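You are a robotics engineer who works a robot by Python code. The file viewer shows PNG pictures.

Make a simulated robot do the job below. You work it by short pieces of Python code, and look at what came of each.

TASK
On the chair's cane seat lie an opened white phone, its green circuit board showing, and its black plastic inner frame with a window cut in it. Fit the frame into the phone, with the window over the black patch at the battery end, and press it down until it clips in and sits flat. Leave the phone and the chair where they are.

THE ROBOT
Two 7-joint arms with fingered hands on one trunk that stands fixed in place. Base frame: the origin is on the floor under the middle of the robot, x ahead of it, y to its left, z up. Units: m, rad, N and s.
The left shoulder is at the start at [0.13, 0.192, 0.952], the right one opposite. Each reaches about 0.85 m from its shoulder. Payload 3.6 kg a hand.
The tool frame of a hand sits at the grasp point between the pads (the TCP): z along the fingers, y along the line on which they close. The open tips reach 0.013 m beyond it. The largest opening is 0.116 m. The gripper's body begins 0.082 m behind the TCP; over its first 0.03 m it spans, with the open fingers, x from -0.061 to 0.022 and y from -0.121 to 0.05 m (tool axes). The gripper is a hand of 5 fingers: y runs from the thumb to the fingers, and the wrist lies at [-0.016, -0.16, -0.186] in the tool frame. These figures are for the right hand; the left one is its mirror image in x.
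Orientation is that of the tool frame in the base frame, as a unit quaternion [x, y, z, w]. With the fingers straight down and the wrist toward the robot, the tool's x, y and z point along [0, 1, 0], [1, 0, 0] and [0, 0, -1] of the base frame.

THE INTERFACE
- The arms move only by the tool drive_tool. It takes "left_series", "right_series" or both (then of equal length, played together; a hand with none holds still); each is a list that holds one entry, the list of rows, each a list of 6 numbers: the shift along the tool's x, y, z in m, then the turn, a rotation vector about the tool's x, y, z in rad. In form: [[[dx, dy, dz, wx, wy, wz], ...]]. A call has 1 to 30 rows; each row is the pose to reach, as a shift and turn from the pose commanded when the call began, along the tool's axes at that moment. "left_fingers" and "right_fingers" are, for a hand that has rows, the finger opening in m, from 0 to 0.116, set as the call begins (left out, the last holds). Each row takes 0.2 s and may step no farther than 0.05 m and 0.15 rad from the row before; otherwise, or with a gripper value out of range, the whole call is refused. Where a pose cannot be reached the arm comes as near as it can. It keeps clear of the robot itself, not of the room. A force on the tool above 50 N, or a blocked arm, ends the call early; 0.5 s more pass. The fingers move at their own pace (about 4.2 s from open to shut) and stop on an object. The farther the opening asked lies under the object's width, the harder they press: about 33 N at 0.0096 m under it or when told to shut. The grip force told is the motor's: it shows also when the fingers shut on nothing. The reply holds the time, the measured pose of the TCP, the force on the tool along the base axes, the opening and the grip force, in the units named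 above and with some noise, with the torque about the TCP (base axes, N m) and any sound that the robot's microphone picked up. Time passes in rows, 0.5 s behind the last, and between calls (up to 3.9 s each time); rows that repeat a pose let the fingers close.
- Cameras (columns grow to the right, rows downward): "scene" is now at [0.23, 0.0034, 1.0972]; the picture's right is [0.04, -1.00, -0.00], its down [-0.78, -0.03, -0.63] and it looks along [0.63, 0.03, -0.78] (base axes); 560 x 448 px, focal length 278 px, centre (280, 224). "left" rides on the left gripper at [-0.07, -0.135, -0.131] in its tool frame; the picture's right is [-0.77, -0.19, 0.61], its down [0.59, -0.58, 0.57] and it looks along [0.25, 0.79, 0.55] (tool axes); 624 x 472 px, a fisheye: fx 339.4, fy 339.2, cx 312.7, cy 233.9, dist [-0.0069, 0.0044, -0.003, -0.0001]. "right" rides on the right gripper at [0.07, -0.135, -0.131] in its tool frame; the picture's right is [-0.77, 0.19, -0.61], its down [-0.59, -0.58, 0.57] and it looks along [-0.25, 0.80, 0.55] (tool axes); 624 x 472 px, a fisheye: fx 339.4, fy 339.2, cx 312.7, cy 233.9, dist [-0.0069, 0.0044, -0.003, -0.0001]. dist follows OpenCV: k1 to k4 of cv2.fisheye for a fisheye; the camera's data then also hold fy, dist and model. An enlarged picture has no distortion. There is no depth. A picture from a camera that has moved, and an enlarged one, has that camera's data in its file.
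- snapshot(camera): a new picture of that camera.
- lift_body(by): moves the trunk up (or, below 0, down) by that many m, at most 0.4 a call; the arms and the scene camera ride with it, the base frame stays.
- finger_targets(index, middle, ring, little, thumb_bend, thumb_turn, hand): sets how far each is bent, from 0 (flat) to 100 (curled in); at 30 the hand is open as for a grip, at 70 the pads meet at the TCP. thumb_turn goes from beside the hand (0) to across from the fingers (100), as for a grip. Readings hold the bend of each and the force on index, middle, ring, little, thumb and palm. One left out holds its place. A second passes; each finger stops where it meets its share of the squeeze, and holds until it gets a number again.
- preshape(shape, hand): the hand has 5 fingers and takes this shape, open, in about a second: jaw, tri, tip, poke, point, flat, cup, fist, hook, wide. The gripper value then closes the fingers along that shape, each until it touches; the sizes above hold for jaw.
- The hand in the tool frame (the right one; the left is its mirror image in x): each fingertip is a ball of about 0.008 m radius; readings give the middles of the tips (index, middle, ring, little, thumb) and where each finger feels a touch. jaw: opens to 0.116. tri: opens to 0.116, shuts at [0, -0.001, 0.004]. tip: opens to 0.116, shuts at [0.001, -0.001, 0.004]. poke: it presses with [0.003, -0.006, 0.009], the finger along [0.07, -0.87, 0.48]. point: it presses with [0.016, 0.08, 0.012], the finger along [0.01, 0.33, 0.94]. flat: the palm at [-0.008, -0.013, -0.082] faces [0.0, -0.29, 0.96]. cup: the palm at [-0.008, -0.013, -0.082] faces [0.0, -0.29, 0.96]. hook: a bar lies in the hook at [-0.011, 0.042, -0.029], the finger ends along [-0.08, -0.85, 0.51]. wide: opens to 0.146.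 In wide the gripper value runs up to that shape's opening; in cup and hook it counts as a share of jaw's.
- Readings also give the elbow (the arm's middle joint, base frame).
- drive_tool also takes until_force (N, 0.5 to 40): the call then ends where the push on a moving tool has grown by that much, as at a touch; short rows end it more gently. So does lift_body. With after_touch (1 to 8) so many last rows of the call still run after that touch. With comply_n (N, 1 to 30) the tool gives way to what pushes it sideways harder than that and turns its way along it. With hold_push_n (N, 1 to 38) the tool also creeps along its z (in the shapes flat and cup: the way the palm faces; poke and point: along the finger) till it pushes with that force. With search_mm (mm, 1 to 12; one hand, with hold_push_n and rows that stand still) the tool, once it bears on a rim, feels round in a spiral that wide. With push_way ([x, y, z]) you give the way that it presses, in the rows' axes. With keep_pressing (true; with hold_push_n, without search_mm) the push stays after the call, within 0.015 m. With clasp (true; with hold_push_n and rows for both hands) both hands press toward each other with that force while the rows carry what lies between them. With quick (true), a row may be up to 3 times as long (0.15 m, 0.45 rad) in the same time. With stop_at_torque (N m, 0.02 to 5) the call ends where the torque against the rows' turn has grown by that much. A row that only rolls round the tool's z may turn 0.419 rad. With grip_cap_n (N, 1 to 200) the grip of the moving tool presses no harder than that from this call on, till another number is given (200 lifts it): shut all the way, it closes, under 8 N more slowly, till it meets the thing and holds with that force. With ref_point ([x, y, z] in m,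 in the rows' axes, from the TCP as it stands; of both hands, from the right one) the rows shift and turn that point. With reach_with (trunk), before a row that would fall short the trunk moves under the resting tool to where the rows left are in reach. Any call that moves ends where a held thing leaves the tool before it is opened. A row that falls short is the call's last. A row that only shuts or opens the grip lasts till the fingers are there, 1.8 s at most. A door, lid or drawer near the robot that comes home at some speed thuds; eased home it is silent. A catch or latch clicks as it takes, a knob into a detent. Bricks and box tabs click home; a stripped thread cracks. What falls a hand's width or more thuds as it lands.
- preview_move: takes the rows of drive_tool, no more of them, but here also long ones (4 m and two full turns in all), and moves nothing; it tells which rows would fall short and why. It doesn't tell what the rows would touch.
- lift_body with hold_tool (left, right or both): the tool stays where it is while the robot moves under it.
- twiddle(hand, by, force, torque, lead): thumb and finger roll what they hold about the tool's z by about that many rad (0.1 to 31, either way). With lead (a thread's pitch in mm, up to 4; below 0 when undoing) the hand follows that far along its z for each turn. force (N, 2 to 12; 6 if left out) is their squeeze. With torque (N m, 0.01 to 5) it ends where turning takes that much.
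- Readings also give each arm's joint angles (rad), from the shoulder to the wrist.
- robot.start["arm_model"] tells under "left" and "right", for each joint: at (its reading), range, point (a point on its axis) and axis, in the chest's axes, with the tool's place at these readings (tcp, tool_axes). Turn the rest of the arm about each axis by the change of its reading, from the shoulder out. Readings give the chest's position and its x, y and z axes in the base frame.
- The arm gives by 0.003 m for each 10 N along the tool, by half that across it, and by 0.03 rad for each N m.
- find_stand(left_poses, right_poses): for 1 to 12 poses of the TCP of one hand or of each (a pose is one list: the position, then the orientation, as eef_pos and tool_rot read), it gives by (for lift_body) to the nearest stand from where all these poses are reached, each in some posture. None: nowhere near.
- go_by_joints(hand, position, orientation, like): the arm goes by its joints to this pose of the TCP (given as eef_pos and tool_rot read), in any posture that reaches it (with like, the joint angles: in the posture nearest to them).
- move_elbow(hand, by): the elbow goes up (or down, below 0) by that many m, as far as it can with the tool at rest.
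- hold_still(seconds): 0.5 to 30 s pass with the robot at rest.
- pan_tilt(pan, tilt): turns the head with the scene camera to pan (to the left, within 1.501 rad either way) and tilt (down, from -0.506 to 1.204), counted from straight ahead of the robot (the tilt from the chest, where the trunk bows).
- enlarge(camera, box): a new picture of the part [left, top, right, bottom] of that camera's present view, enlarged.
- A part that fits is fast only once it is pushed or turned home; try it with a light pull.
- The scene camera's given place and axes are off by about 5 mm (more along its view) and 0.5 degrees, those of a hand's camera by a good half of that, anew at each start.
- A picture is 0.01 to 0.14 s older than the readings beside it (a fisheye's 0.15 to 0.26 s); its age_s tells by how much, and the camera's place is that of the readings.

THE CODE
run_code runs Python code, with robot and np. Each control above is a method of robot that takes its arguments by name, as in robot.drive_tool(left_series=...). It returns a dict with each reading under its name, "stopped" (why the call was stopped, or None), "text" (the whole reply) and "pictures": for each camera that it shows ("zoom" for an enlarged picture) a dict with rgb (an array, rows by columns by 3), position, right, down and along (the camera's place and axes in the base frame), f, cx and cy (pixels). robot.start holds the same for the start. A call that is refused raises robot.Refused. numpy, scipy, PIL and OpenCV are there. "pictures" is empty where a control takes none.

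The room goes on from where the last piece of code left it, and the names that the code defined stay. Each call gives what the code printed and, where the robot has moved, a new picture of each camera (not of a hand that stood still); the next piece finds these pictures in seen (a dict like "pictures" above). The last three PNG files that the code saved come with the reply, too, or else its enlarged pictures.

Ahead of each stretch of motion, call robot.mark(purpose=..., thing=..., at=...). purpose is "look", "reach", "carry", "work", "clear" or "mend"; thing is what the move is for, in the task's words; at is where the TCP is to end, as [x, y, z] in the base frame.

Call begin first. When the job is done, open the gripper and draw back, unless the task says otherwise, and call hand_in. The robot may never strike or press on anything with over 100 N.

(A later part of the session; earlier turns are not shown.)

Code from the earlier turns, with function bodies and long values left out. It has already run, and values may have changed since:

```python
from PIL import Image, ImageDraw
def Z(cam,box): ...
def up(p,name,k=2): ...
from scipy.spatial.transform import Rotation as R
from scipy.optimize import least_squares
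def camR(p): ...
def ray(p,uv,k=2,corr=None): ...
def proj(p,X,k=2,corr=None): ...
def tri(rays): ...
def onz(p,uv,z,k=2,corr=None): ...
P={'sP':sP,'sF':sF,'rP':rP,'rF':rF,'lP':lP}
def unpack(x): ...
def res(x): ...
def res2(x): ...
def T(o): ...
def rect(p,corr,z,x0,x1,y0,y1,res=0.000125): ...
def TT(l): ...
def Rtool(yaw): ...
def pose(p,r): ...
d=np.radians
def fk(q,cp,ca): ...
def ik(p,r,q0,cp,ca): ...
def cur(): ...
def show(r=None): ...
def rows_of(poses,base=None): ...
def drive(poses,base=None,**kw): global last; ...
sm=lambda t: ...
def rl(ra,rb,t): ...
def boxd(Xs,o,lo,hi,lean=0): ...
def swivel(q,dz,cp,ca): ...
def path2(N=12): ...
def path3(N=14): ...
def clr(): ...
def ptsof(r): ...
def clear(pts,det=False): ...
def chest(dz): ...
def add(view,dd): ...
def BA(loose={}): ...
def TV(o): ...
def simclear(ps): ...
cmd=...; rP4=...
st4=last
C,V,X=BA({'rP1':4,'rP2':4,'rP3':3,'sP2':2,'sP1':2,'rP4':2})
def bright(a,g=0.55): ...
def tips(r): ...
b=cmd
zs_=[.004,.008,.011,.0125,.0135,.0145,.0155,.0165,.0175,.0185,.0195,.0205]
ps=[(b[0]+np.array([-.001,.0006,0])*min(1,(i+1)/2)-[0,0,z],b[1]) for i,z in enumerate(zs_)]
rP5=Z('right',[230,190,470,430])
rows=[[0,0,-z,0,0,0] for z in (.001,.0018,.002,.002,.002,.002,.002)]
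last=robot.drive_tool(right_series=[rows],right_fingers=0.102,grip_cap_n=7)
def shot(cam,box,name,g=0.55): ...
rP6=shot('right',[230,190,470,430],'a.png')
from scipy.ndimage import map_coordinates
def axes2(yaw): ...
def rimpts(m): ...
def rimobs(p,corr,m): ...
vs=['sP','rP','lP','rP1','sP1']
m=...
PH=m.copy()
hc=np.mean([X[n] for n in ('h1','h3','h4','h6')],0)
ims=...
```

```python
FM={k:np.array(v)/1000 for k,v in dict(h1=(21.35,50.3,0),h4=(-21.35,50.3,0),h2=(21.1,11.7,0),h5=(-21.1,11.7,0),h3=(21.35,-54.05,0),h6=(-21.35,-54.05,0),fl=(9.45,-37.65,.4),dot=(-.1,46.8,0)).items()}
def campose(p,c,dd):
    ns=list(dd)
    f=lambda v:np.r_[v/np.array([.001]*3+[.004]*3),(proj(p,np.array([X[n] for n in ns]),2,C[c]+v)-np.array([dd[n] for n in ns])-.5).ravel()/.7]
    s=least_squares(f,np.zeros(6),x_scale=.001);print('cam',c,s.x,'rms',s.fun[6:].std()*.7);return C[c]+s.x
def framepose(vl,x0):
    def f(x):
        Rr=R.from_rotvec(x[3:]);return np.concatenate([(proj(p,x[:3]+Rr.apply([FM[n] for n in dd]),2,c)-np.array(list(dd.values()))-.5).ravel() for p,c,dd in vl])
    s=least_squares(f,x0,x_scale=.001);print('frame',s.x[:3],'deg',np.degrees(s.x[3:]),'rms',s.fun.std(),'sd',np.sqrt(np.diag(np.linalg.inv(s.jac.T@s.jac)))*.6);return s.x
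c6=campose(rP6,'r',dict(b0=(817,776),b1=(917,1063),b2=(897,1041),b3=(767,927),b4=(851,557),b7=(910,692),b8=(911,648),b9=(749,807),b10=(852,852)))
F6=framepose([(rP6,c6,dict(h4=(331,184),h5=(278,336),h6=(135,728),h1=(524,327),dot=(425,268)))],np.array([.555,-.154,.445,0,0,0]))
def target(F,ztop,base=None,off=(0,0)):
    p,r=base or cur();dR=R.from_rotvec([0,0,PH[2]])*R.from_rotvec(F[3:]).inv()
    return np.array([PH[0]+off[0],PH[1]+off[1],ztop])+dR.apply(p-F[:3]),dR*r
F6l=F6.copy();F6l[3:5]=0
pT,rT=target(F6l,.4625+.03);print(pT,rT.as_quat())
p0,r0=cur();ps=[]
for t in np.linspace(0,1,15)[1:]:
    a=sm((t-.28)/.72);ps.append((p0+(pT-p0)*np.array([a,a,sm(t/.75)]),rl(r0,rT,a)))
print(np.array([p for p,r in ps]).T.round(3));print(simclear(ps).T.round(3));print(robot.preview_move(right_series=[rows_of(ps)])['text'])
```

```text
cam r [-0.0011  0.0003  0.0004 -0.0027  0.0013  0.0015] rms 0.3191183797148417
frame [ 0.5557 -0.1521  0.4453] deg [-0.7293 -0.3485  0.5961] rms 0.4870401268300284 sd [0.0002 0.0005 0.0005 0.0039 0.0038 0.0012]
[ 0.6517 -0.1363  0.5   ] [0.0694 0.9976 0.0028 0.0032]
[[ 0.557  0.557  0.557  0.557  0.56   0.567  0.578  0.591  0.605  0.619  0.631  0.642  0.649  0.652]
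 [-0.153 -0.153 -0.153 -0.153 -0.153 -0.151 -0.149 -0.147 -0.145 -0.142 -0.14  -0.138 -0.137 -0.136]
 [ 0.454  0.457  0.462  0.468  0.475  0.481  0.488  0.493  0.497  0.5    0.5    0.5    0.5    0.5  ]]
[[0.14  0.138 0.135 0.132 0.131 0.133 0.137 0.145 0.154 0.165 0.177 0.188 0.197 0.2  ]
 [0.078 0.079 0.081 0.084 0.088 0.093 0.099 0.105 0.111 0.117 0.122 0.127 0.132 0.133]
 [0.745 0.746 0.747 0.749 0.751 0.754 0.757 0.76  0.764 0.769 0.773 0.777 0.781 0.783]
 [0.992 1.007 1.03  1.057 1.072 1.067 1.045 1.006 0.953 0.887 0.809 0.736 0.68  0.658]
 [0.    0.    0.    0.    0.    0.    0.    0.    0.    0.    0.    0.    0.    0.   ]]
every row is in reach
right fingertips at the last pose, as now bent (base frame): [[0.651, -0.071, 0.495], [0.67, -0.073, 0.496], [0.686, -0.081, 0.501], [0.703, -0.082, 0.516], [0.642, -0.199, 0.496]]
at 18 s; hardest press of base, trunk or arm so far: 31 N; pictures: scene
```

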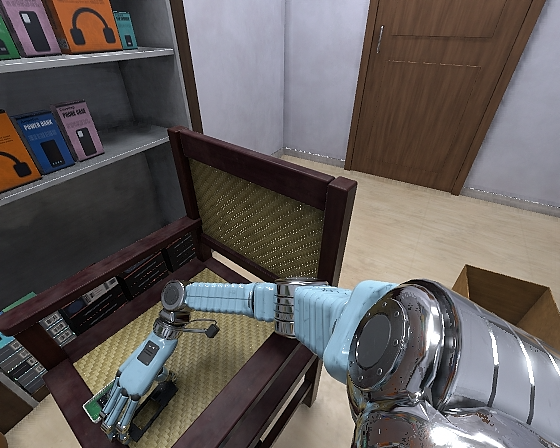

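```python
robot.mark(purpose='carry',thing='black plastic inner frame',at=[float(pT[0]),float(pT[1]),0.462])
drive(ps);cmd=ps[-1];show();print(clr())
if last['stopped'] is None and last['right_gripper_force']>2 and last['right_width']>0.109:
    last=robot.lift_body(by=-0.028);show();print(clr());cmd=(cmd[0]-[0,0,.028],cmd[1])
rP7=shot('right',[215,200,445,430],'a.png')
sP7=shot('scene',[70,340,170,430],'b.png')
lP7=shot('left',[545,145,624,230],'c.png')
```

```text
time_s: 20.6
right_eef_pos: [0.6049, -0.1443, 0.4967]
right_tool_rot: [0.035, 0.999, 0.001, -0.001]
right_force: [-0.3, -1.2, -0.1]
right_wrist_torque: [0.0, 0.04, -0.01]
right_width: 0.0994
right_gripper_force: 0.1
right_shape: wide
right_bend: [35.0, 35.0, 35.0, 34.0, 37.0, 98.0]
right_finger forces: [0.1, 0.0, 0.1, 0.0, 0.1, 0.0]
right_fingertips: [[0.0086, 0.0585, 0.0055], [-0.0104, 0.0582, 0.0053], [-0.0265, 0.0599, -0.0009], [-0.0438, 0.062, -0.0171], [0.0, -0.0556, 0.0052]]
right_joint angles: [0.909, 0.691, -0.483, 0.983, 1.721, -1.236, -1.55]
right_elbow: [0.3283, -0.3387, 0.7603]
right joints allow a turn about the tool's z of: [3.316, -0.175]
trunk travel left (down, up): [-0.157, 0.606]
chest position: [0.1042, 0.0004, 0.9645]
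hardest press of base, trunk or arm so far: 31 N
stops so far: 2
stopped in row 10 (right hand): the held thing left the tool; the commanded pose is now the measured one
[0.151 0.11 ]
at 21 s; hardest press of base, trunk or arm so far: 31 N; pictures: scene, right, a.png, b.png, c.png
```

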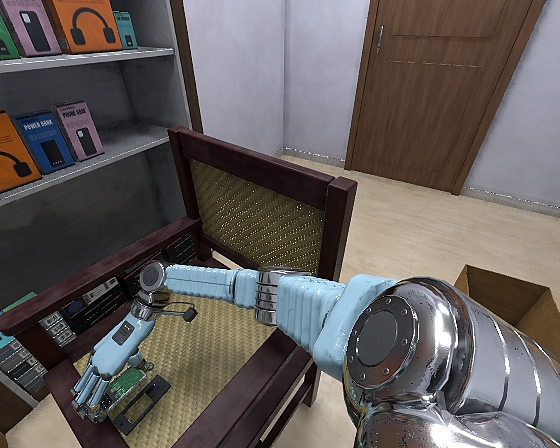

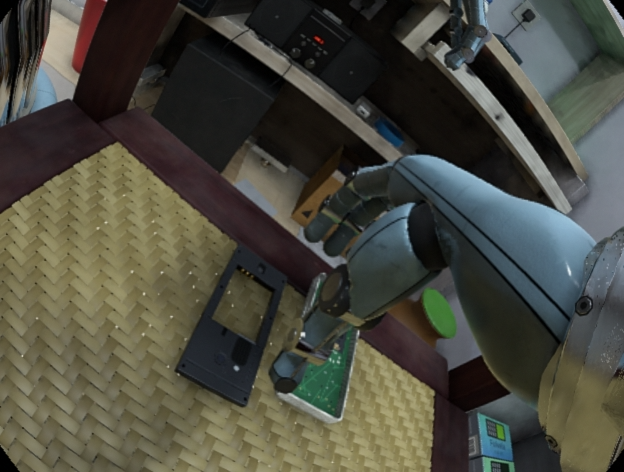

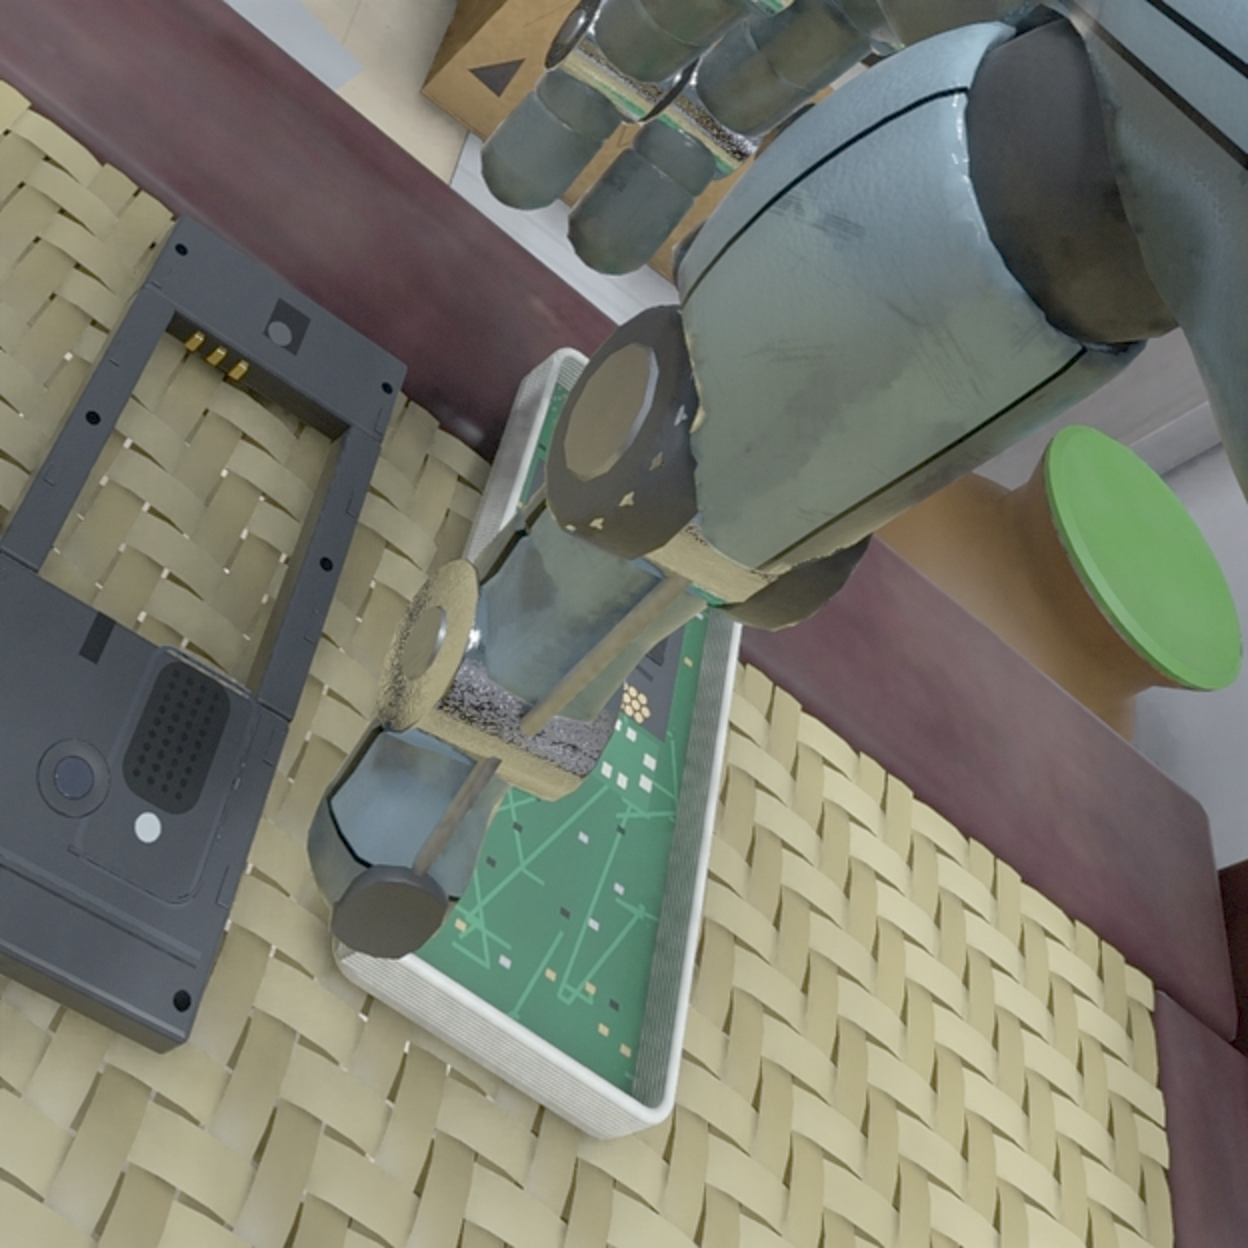

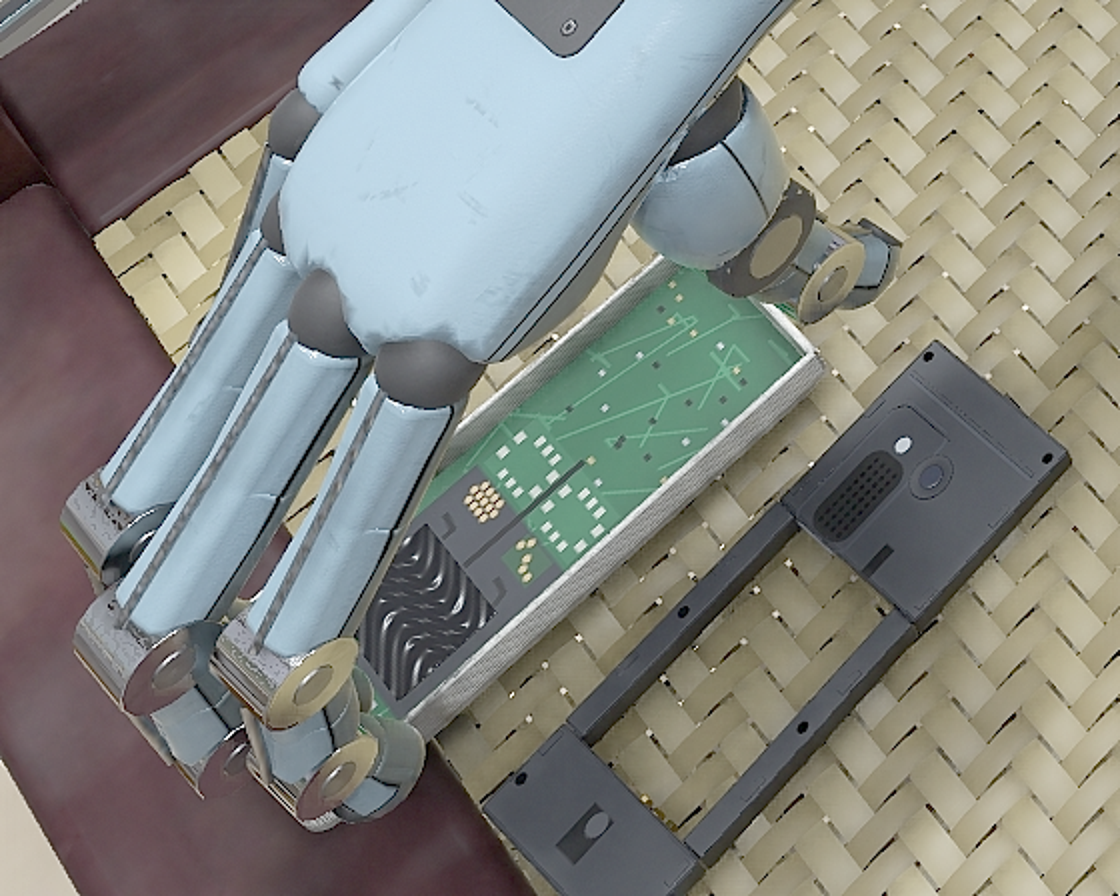

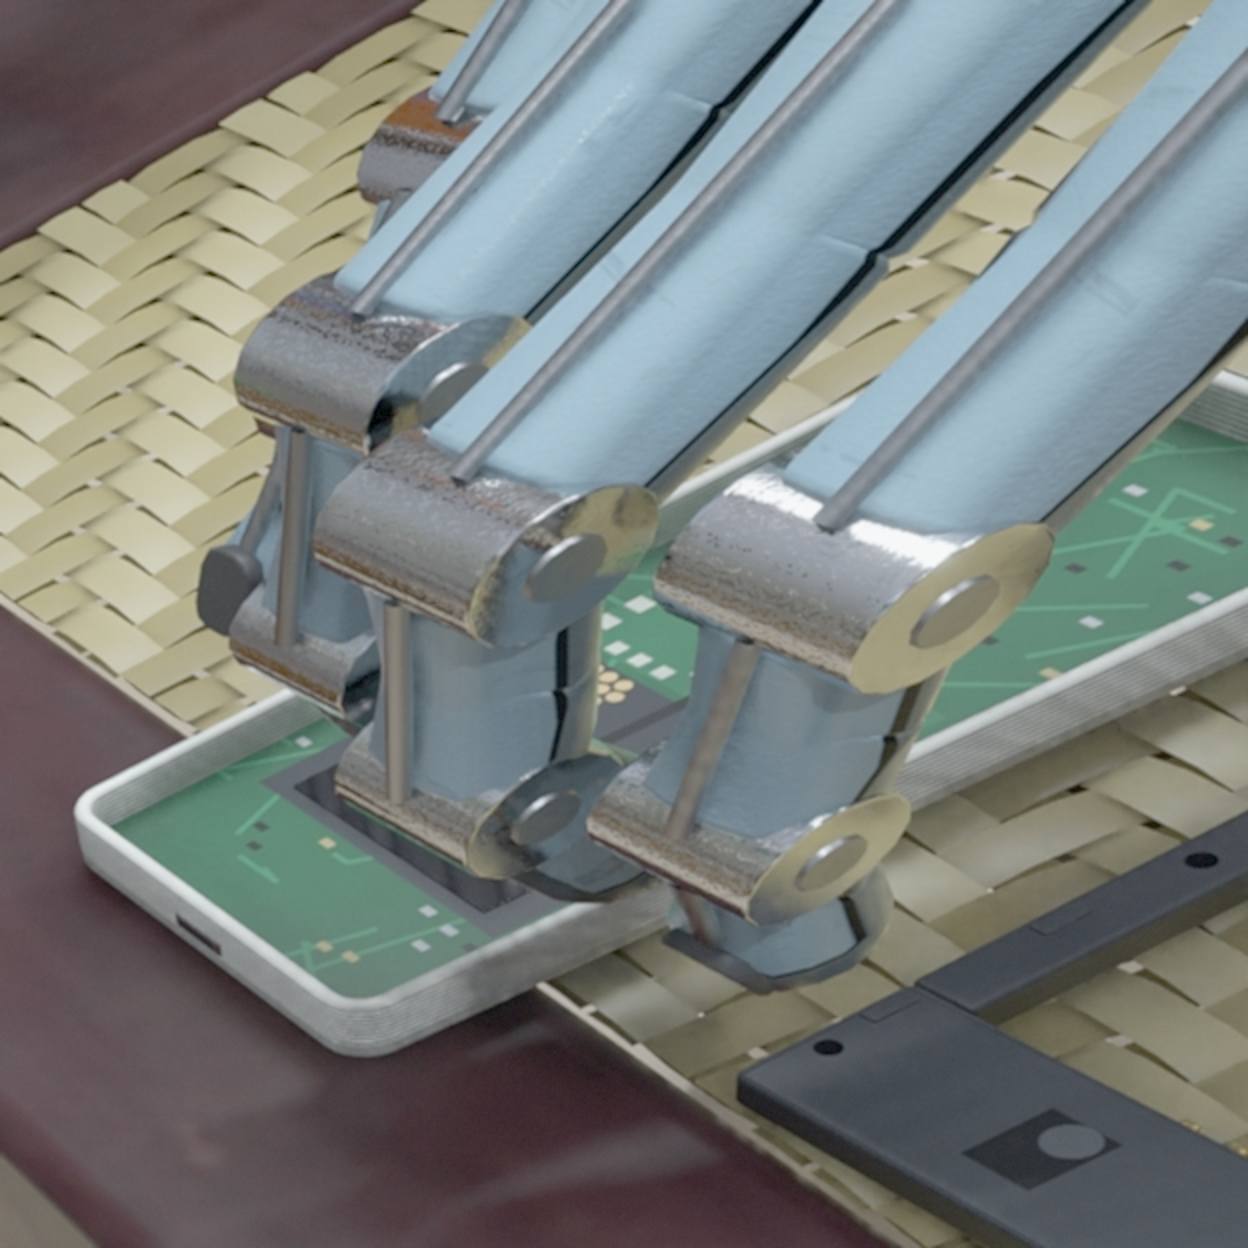

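```python
c7=campose(rP7,'r',dict(b1=(625,1051),b2=(603,1029),b3=(460,925),b7=(689,663),b10=(584,837)))
cs7=campose(sP7,'s',dict(b0=(591,460),b1=(672,286),b2=(679,298),b3=(738,371),b9=(687,442),b10=(604,408)))
cl7=campose(lP7,'l',dict(b4=(327,843),b5=(323,947),b6=(350,957),b8=(304,742),b3=(1201,525),b9=(1091,622)))
vl=[(rP7,c7,dict(h4=(181,249),h5=(93,418),h1=(387,388),h2=(326,564),h3=(182,1001),fl=(148,827),dot=(281,334))),
(sP7,cs7,dict(h1=(521,779),h2=(684,611),h3=(928,356),h5=(803,727),h6=(1048,458),fl=(903,444))),
(lP7,cl7,dict(h1=(828,1047),h2=(1201,860),dot=(1071,1141)))]
framepose(vl[:1],F6);F7=framepose(vl,F6)
Rf=R.from_rotvec([0,0,F7[5]])
G2=F7[:3]+Rf.apply([-0.0006,-0.0362,0]);G2[2]=0.453;rG2=Rtool(d(90)+F7[5]);print(G2)
p0,r0=cur();H2=G2+[0,0,.013]
ps=[(p0+(H2-p0)*np.array([sm(t/.85),sm(t/.85),sm(t)]),rl(r0,rG2,sm(t/.85))) for t in np.linspace(0,1,9)[1:]]
print(simclear(ps+[(G2,rG2),(G2+[0,0,.02],rG2)]).T.round(3))
q=np.array(last['right_joint angles'])
for dz in (.005,-.02,-.035,-.05):
    cp,ca=chest(dz)
    for z in (.5,.46):
        q2,e=ik(np.array([.646,-.172,z]),Rtool(d(83)),q,cp,ca);print(dz,z,np.round(clear(fk(q2,cp,ca)[2]),3),q2[3].round(2),round(e,4))
```

```text
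cam r [-0.0032  0.0003 -0.0011  0.0004 -0.0075  0.0039] rms 0.5551282899016123
cam s [-0.0004  0.     -0.0003 -0.0007  0.0017  0.0034] rms 0.8855055163449687
cam l [-0.001  -0.0003 -0.0001  0.001  -0.0021  0.0024] rms 0.33328801917346323
frame [ 0.5795 -0.1499  0.445 ] deg [-0.0503  0.3526 -2.6759] rms 0.4278846966894651 sd [0.0001 0.0002 0.0003 0.003  0.0034 0.0015]
frame [ 0.5793 -0.1501  0.4453] deg [-0.2382  0.2125 -2.8044] rms 0.7328764553455516 sd [0.     0.     0.0001 0.0013 0.0024 0.0007]
[ 0.5769 -0.1863  0.453 ]
[[0.155 0.152 0.147 0.142 0.139 0.138 0.138 0.139 0.148 0.135]
 [0.11  0.108 0.105 0.101 0.098 0.095 0.094 0.093 0.089 0.096]
 [0.764 0.763 0.761 0.76  0.759 0.758 0.757 0.757 0.754 0.758]
 [0.942 0.942 0.939 0.933 0.922 0.908 0.894 0.887 0.814 0.922]
 [0.    0.    0.    0.    0.    0.    0.    0.    0.    0.   ]]
0.005 0.5 [0.19  0.139] 0.59 0.0
0.005 0.46 [0.216 0.146] 0.2 0.0031
-0.02 0.5 [0.157 0.113] 0.84 0.0
-0.02 0.46 [0.185 0.106] 0.61 0.0
-0.035 0.5 [0.143 0.1  ] 0.95 0.0
-0.035 0.46 [0.164 0.09 ] 0.77 0.0
-0.05 0.5 [0.131 0.088] 1.05 0.0
-0.05 0.46 [0.148 0.076] 0.9 0.0
at 21 s; hardest press of base, trunk or arm so far: 31 N; pictures: none, as the robot has not moved
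```

```python
robot.mark(purpose='mend',thing='black plastic inner frame',at=list(map(float,G2)))
last=robot.preshape(shape='tri',hand='right');show()
p0,r0=cur()
ps=[(p0+(H2-p0)*np.array([sm(t/.85),sm(t/.85),sm(t)]),rl(r0,rG2,sm(t/.85))) for t in np.linspace(0,1,11)[1:]]
drive(ps,right_fingers=0.054,grip_cap_n=200);cmd=ps[-1];show();print(clr());print(tips(last))
rP8=shot('right',[215,215,415,415],'a.png')
sP8=shot('scene',[85,355,185,445],'b.png')
lP8=shot('left',[545,150,624,240],'c.png')
```

```text
time_s: 21.5
right_eef_pos: [0.6045, -0.1444, 0.4965]
right_tool_rot: [0.036, 0.999, 0.001, -0.001]
right_force: [-0.3, 0.5, 0.2]
right_wrist_torque: [0.03, -0.02, -0.03]
right_width: 0.1066
right_gripper_force: 0.0
right_shape: tri
right_bend: [30.0, 30.0, 93.0, 93.0, 37.0, 98.0]
right_finger forces: [0.0, 0.1, 0.1, 0.0, 0.0, 0.0]
right_fingertips: [[0.0098, 0.0651, 0.0054], [-0.0106, 0.0643, 0.0048], [-0.0261, -0.0264, -0.0474], [-0.0368, -0.0299, -0.0514], [-0.0005, -0.0675, 0.0028]]
right_joint angles: [0.906, 0.693, -0.483, 0.99, 1.719, -1.232, -1.548]
right_elbow: [0.3276, -0.3403, 0.7641]
trunk travel left (down, up): [-0.157, 0.606]
chest position: [0.1041, 0.0003, 0.9645]
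hardest press of base, trunk or arm so far: 31 N
stops so far: 2
time_s: 23.8
right_eef_pos: [0.576, -0.187, 0.4674]
right_tool_rot: [0.028, 1.0, 0.002, -0.001]
right_force: [-0.5, -0.7, 0.0]
right_wrist_torque: [0.01, 0.01, -0.01]
right_width: 0.0531
right_gripper_force: 0.1
right_shape: tri
right_bend: [51.0, 51.0, 95.0, 96.0, 52.0, 100.0]
right_finger forces: [0.1, 0.0, 0.0, 0.0, 0.0, 0.0]
right_fingertips: [[0.0094, 0.0355, 0.0051], [-0.0111, 0.0346, 0.0039], [-0.0247, -0.0266, -0.0514], [-0.0366, -0.0286, -0.0597], [-0.0003, -0.0354, 0.0043]]
right_joint angles: [0.833, 0.716, -0.447, 0.929, 1.752, -1.269, -1.693]
right_elbow: [0.3111, -0.3528, 0.7572]
right joints allow a turn about the tool's z of: [0.698, -0.175]
trunk travel left (down, up): [-0.157, 0.606]
chest position: [0.1041, 0.0003, 0.9645]
hardest press of base, trunk or arm so far: 31 N
stops so far: 2
[0.134 0.092]
[[ 0.5686 -0.151   0.4625]
 [ 0.589  -0.1531  0.4636]
 [ 0.5993 -0.2151  0.5186]
 [ 0.6111 -0.2178  0.5269]
 [ 0.5743 -0.2223  0.463 ]]
at 24 s; hardest press of base, trunk or arm so far: 31 N; pictures: scene, right, a.png, b.png, c.png
```

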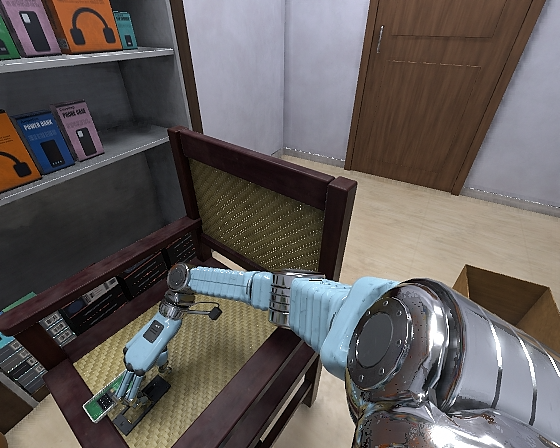

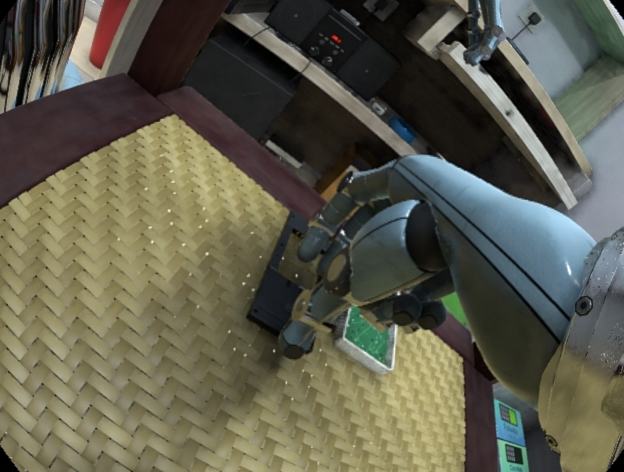

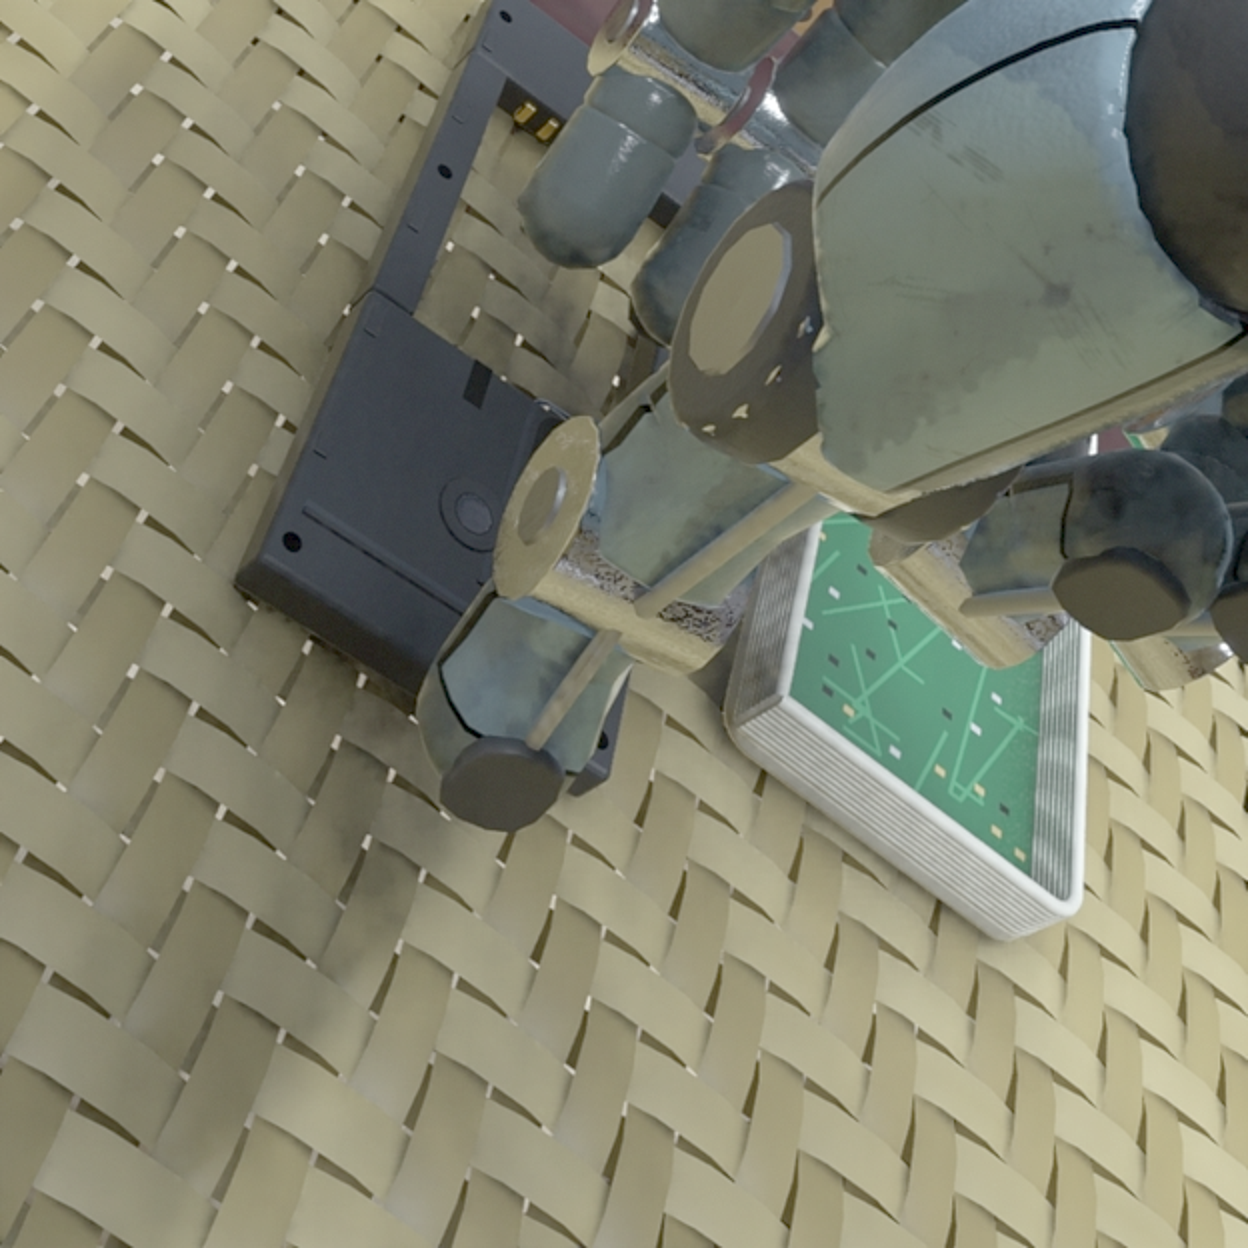

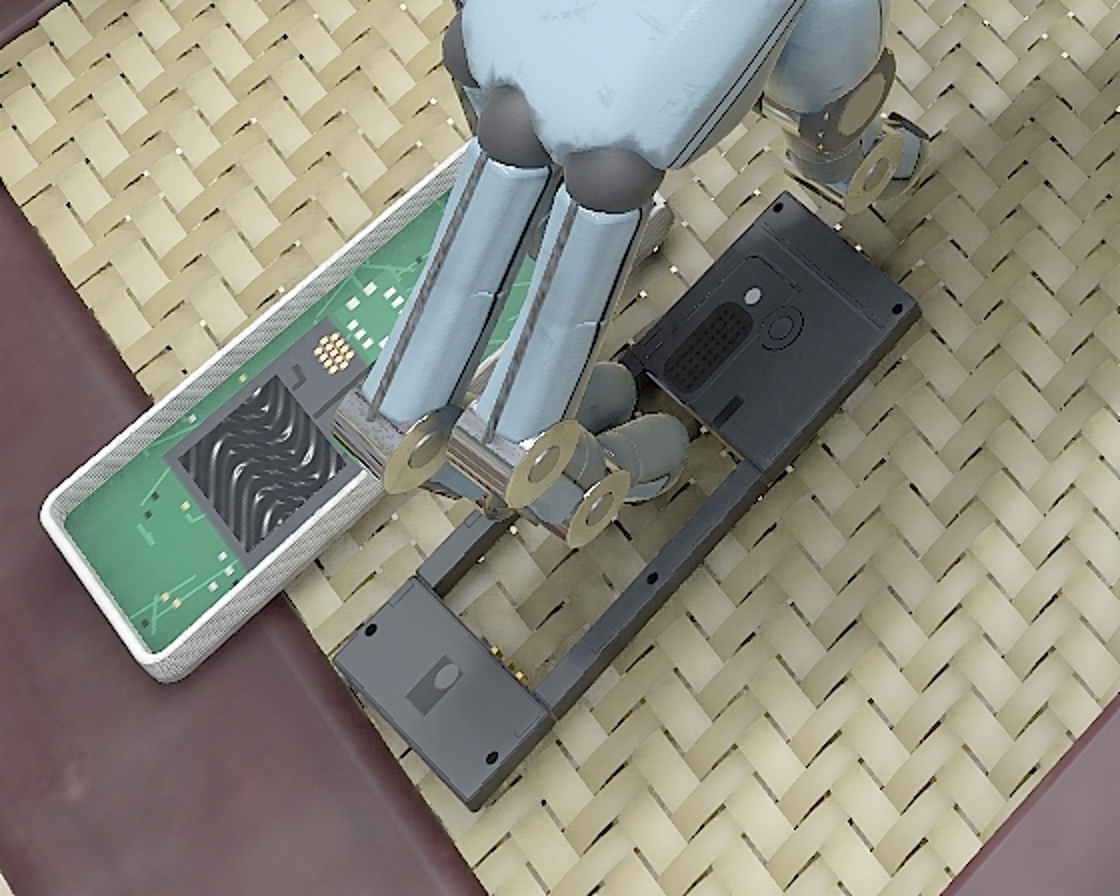

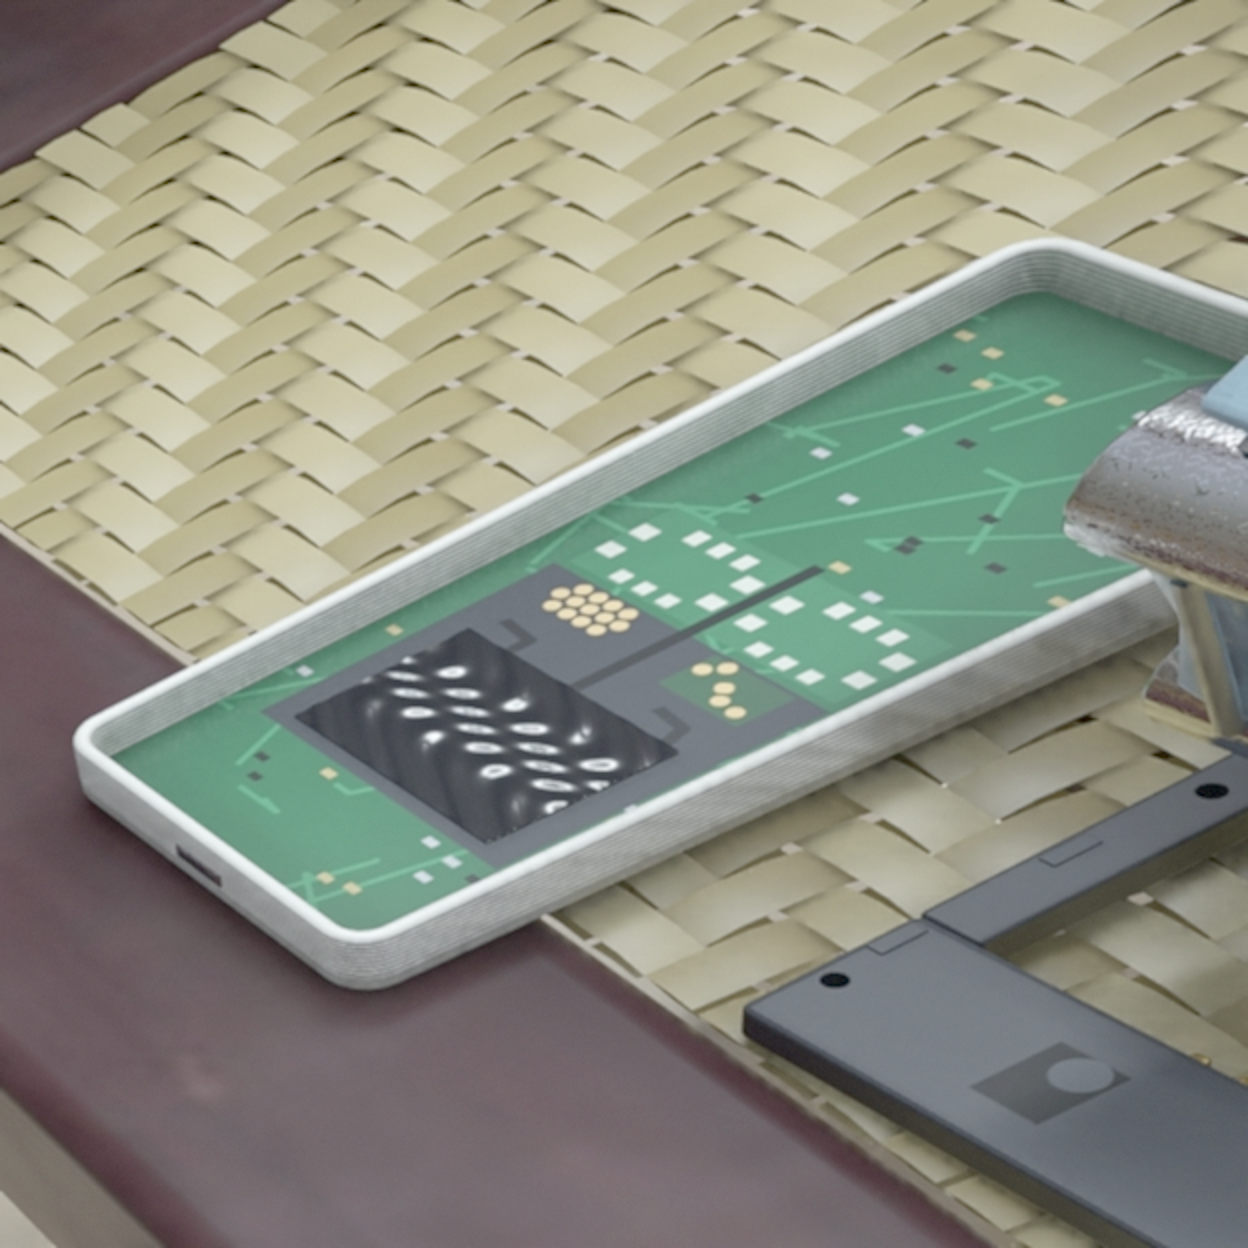

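```python
st8=last
def camworld(p,corr):
    M=camR(p);return np.array(p['position'])+M@corr[:3],M@R.from_rotvec(corr[3:]).as_matrix()
o4,M4=camworld(rP4,C['r']+V['rP4']);r4=R.from_quat(st4['right_tool_rot'])
oT=r4.inv().apply(o4-st4['right_eef_pos']);MT=r4.inv().as_matrix()@M4;print(oT,MT.T)
def toolpic(p):
    q=dict(p);q.update(position=oT,right=MT[:,0],down=MT[:,1],along=MT[:,2]);return q
FT0=np.r_[0,.036,.02,R.from_rotvec([0,np.pi,0]).as_rotvec()]
def inhand(p,dd):
    q=toolpic(p);R0=R.from_rotvec([0,np.pi,0])
    f=lambda x:(proj(q,x[:3]+(R0*R.from_rotvec(x[3:])).apply([FM[n] for n in dd]),2)-np.array(list(dd.values()))-.5).ravel()
    s=least_squares(f,np.r_[0,.036,.02,0,0,0],x_scale=.001);print('in hand',s.x[:3]*1000,'deg',np.degrees(s.x[3:]),'rms',s.fun.std());return s.x[:3],R0*R.from_rotvec(s.x[3:])
t_,r_=inhand(rP8,dict(h4=(505,16),h5=(445,171),h6=(292,541),h3=(601,741)))
print('tips in frame coords mm');print(r_.inv().apply(np.array(last['right_fingertips'])-t_)*1000)
print('by readings');print(Rf.inv().apply(tips(last)-F7[:3])*1000)
def drawtips(p,r,name):
    q=toolpic(p);im=Image.fromarray(bright(p['rgb'])).resize((1248,1248),Image.BICUBIC);dr=ImageDraw.Draw(im)
    for t in np.array(r['right_fingertips']):
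        dd=(t-oT)/np.linalg.norm(t-oT);e1=np.cross(dd,[0,0,1]);e1/=np.linalg.norm(e1);e2=np.cross(dd,e1)
        dr.line([tuple(proj(q,t+.008*(np.cos(a)*e1+np.sin(a)*e2),2)) for a in np.linspace(0,6.3,40)],fill='red')
    im.save(name)
drawtips(rP8,last,'a.png')
```

```text
[ 0.0713 -0.1395 -0.132 ] [[-0.7704  0.1818 -0.6111]
 [-0.5846 -0.5839  0.5633]
 [-0.2544  0.7912  0.5561]]
in hand [-0.8843 36.9405 24.4009] deg [-0.8037  0.12    0.0101] rms 0.281441701304658
tips in frame coords mm
[[-10.3249  -1.7091  19.2572]
 [ 10.1724  -2.6298  20.4874]
 [ 23.6466 -64.602   74.9519]
 [ 35.5288 -66.7205  83.2479]
 [ -0.6381 -72.6152  19.083 ]]
by readings
[[-10.6048  -1.3929  17.1162]
 [  9.8909  -2.4419  18.2694]
 [ 23.1746 -63.9543  73.2989]
 [ 35.0775 -66.0708  81.5659]
 [ -1.4027 -72.362   17.6163]]
at 24 s; hardest press of base, trunk or arm so far: 31 N; pictures: a.png
```

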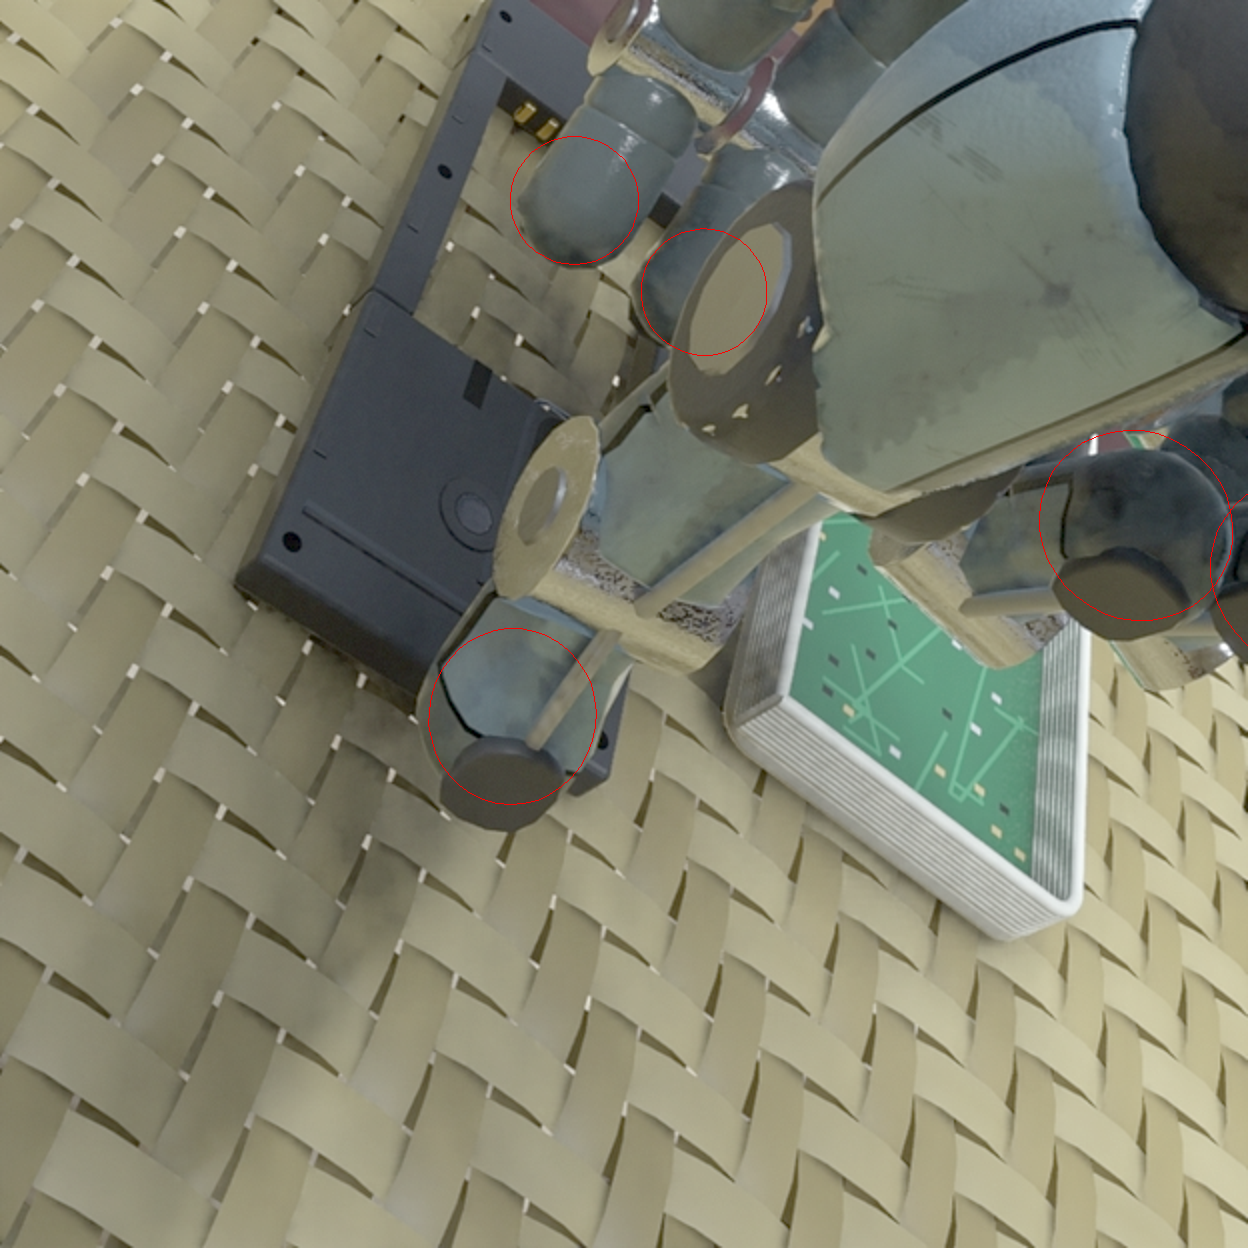

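```python
b=cmd
zs_=[.004,.008,.0105,.012,.013,.014,.015,.016,.017,.018]
ps=[(b[0]+np.array([0,.0007,0])*min(1,(i+1)/2)-[0,0,z],b[1]) for i,z in enumerate(zs_)]
drive(ps,base=b,until_force=3);show();print(clr());print(tips(last))
rP9=shot('right',[215,195,415,395],'a.png')
sP9=shot('scene',[105,365,185,440],'b.png')
```

```text
time_s: 26.2
right_eef_pos: [0.5765, -0.1859, 0.4526]
right_tool_rot: [0.027, 1.0, 0.002, -0.002]
right_force: [-0.2, 0.2, 1.9]
right_wrist_torque: [0.05, 0.01, 0.0]
right_width: 0.0543
right_gripper_force: 0.1
right_shape: tri
right_bend: [51.0, 51.0, 95.0, 96.0, 51.0, 100.0]
right_finger forces: [1.3, 0.0, 0.0, 0.0, 0.2, 0.0]
right_fingertips: [[0.0094, 0.0355, 0.0051], [-0.0111, 0.0346, 0.0039], [-0.0247, -0.0266, -0.0514], [-0.0366, -0.0286, -0.0597], [0.0003, -0.0357, 0.0049]]
right_touch: [[0.0133, 0.035, 0.0139], -, -, -, -]
right_joint angles: [0.852, 0.681, -0.449, 0.843, 1.747, -1.269, -1.752]
right_elbow: [0.3149, -0.3412, 0.7537]
right joints allow a turn about the tool's z of: [0.698, -0.175]
trunk travel left (down, up): [-0.157, 0.606]
chest position: [0.104, 0.0004, 0.9645]
hardest press of base, trunk or arm so far: 31 N
stops so far: 2
stopped in row 10 (right hand): the force on the tool changed by as much as was asked; the commanded pose now lies on the row's line, as far along as the tool got
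[0.145 0.086]
[[ 0.569  -0.1499  0.4477]
 [ 0.5894 -0.1519  0.4488]
 [ 0.5999 -0.214   0.5038]
 [ 0.6117 -0.2167  0.512 ]
 [ 0.5743 -0.2215  0.4476]]
at 26 s; hardest press of base, trunk or arm so far: 31 N; pictures: scene, right, a.png, b.png
```

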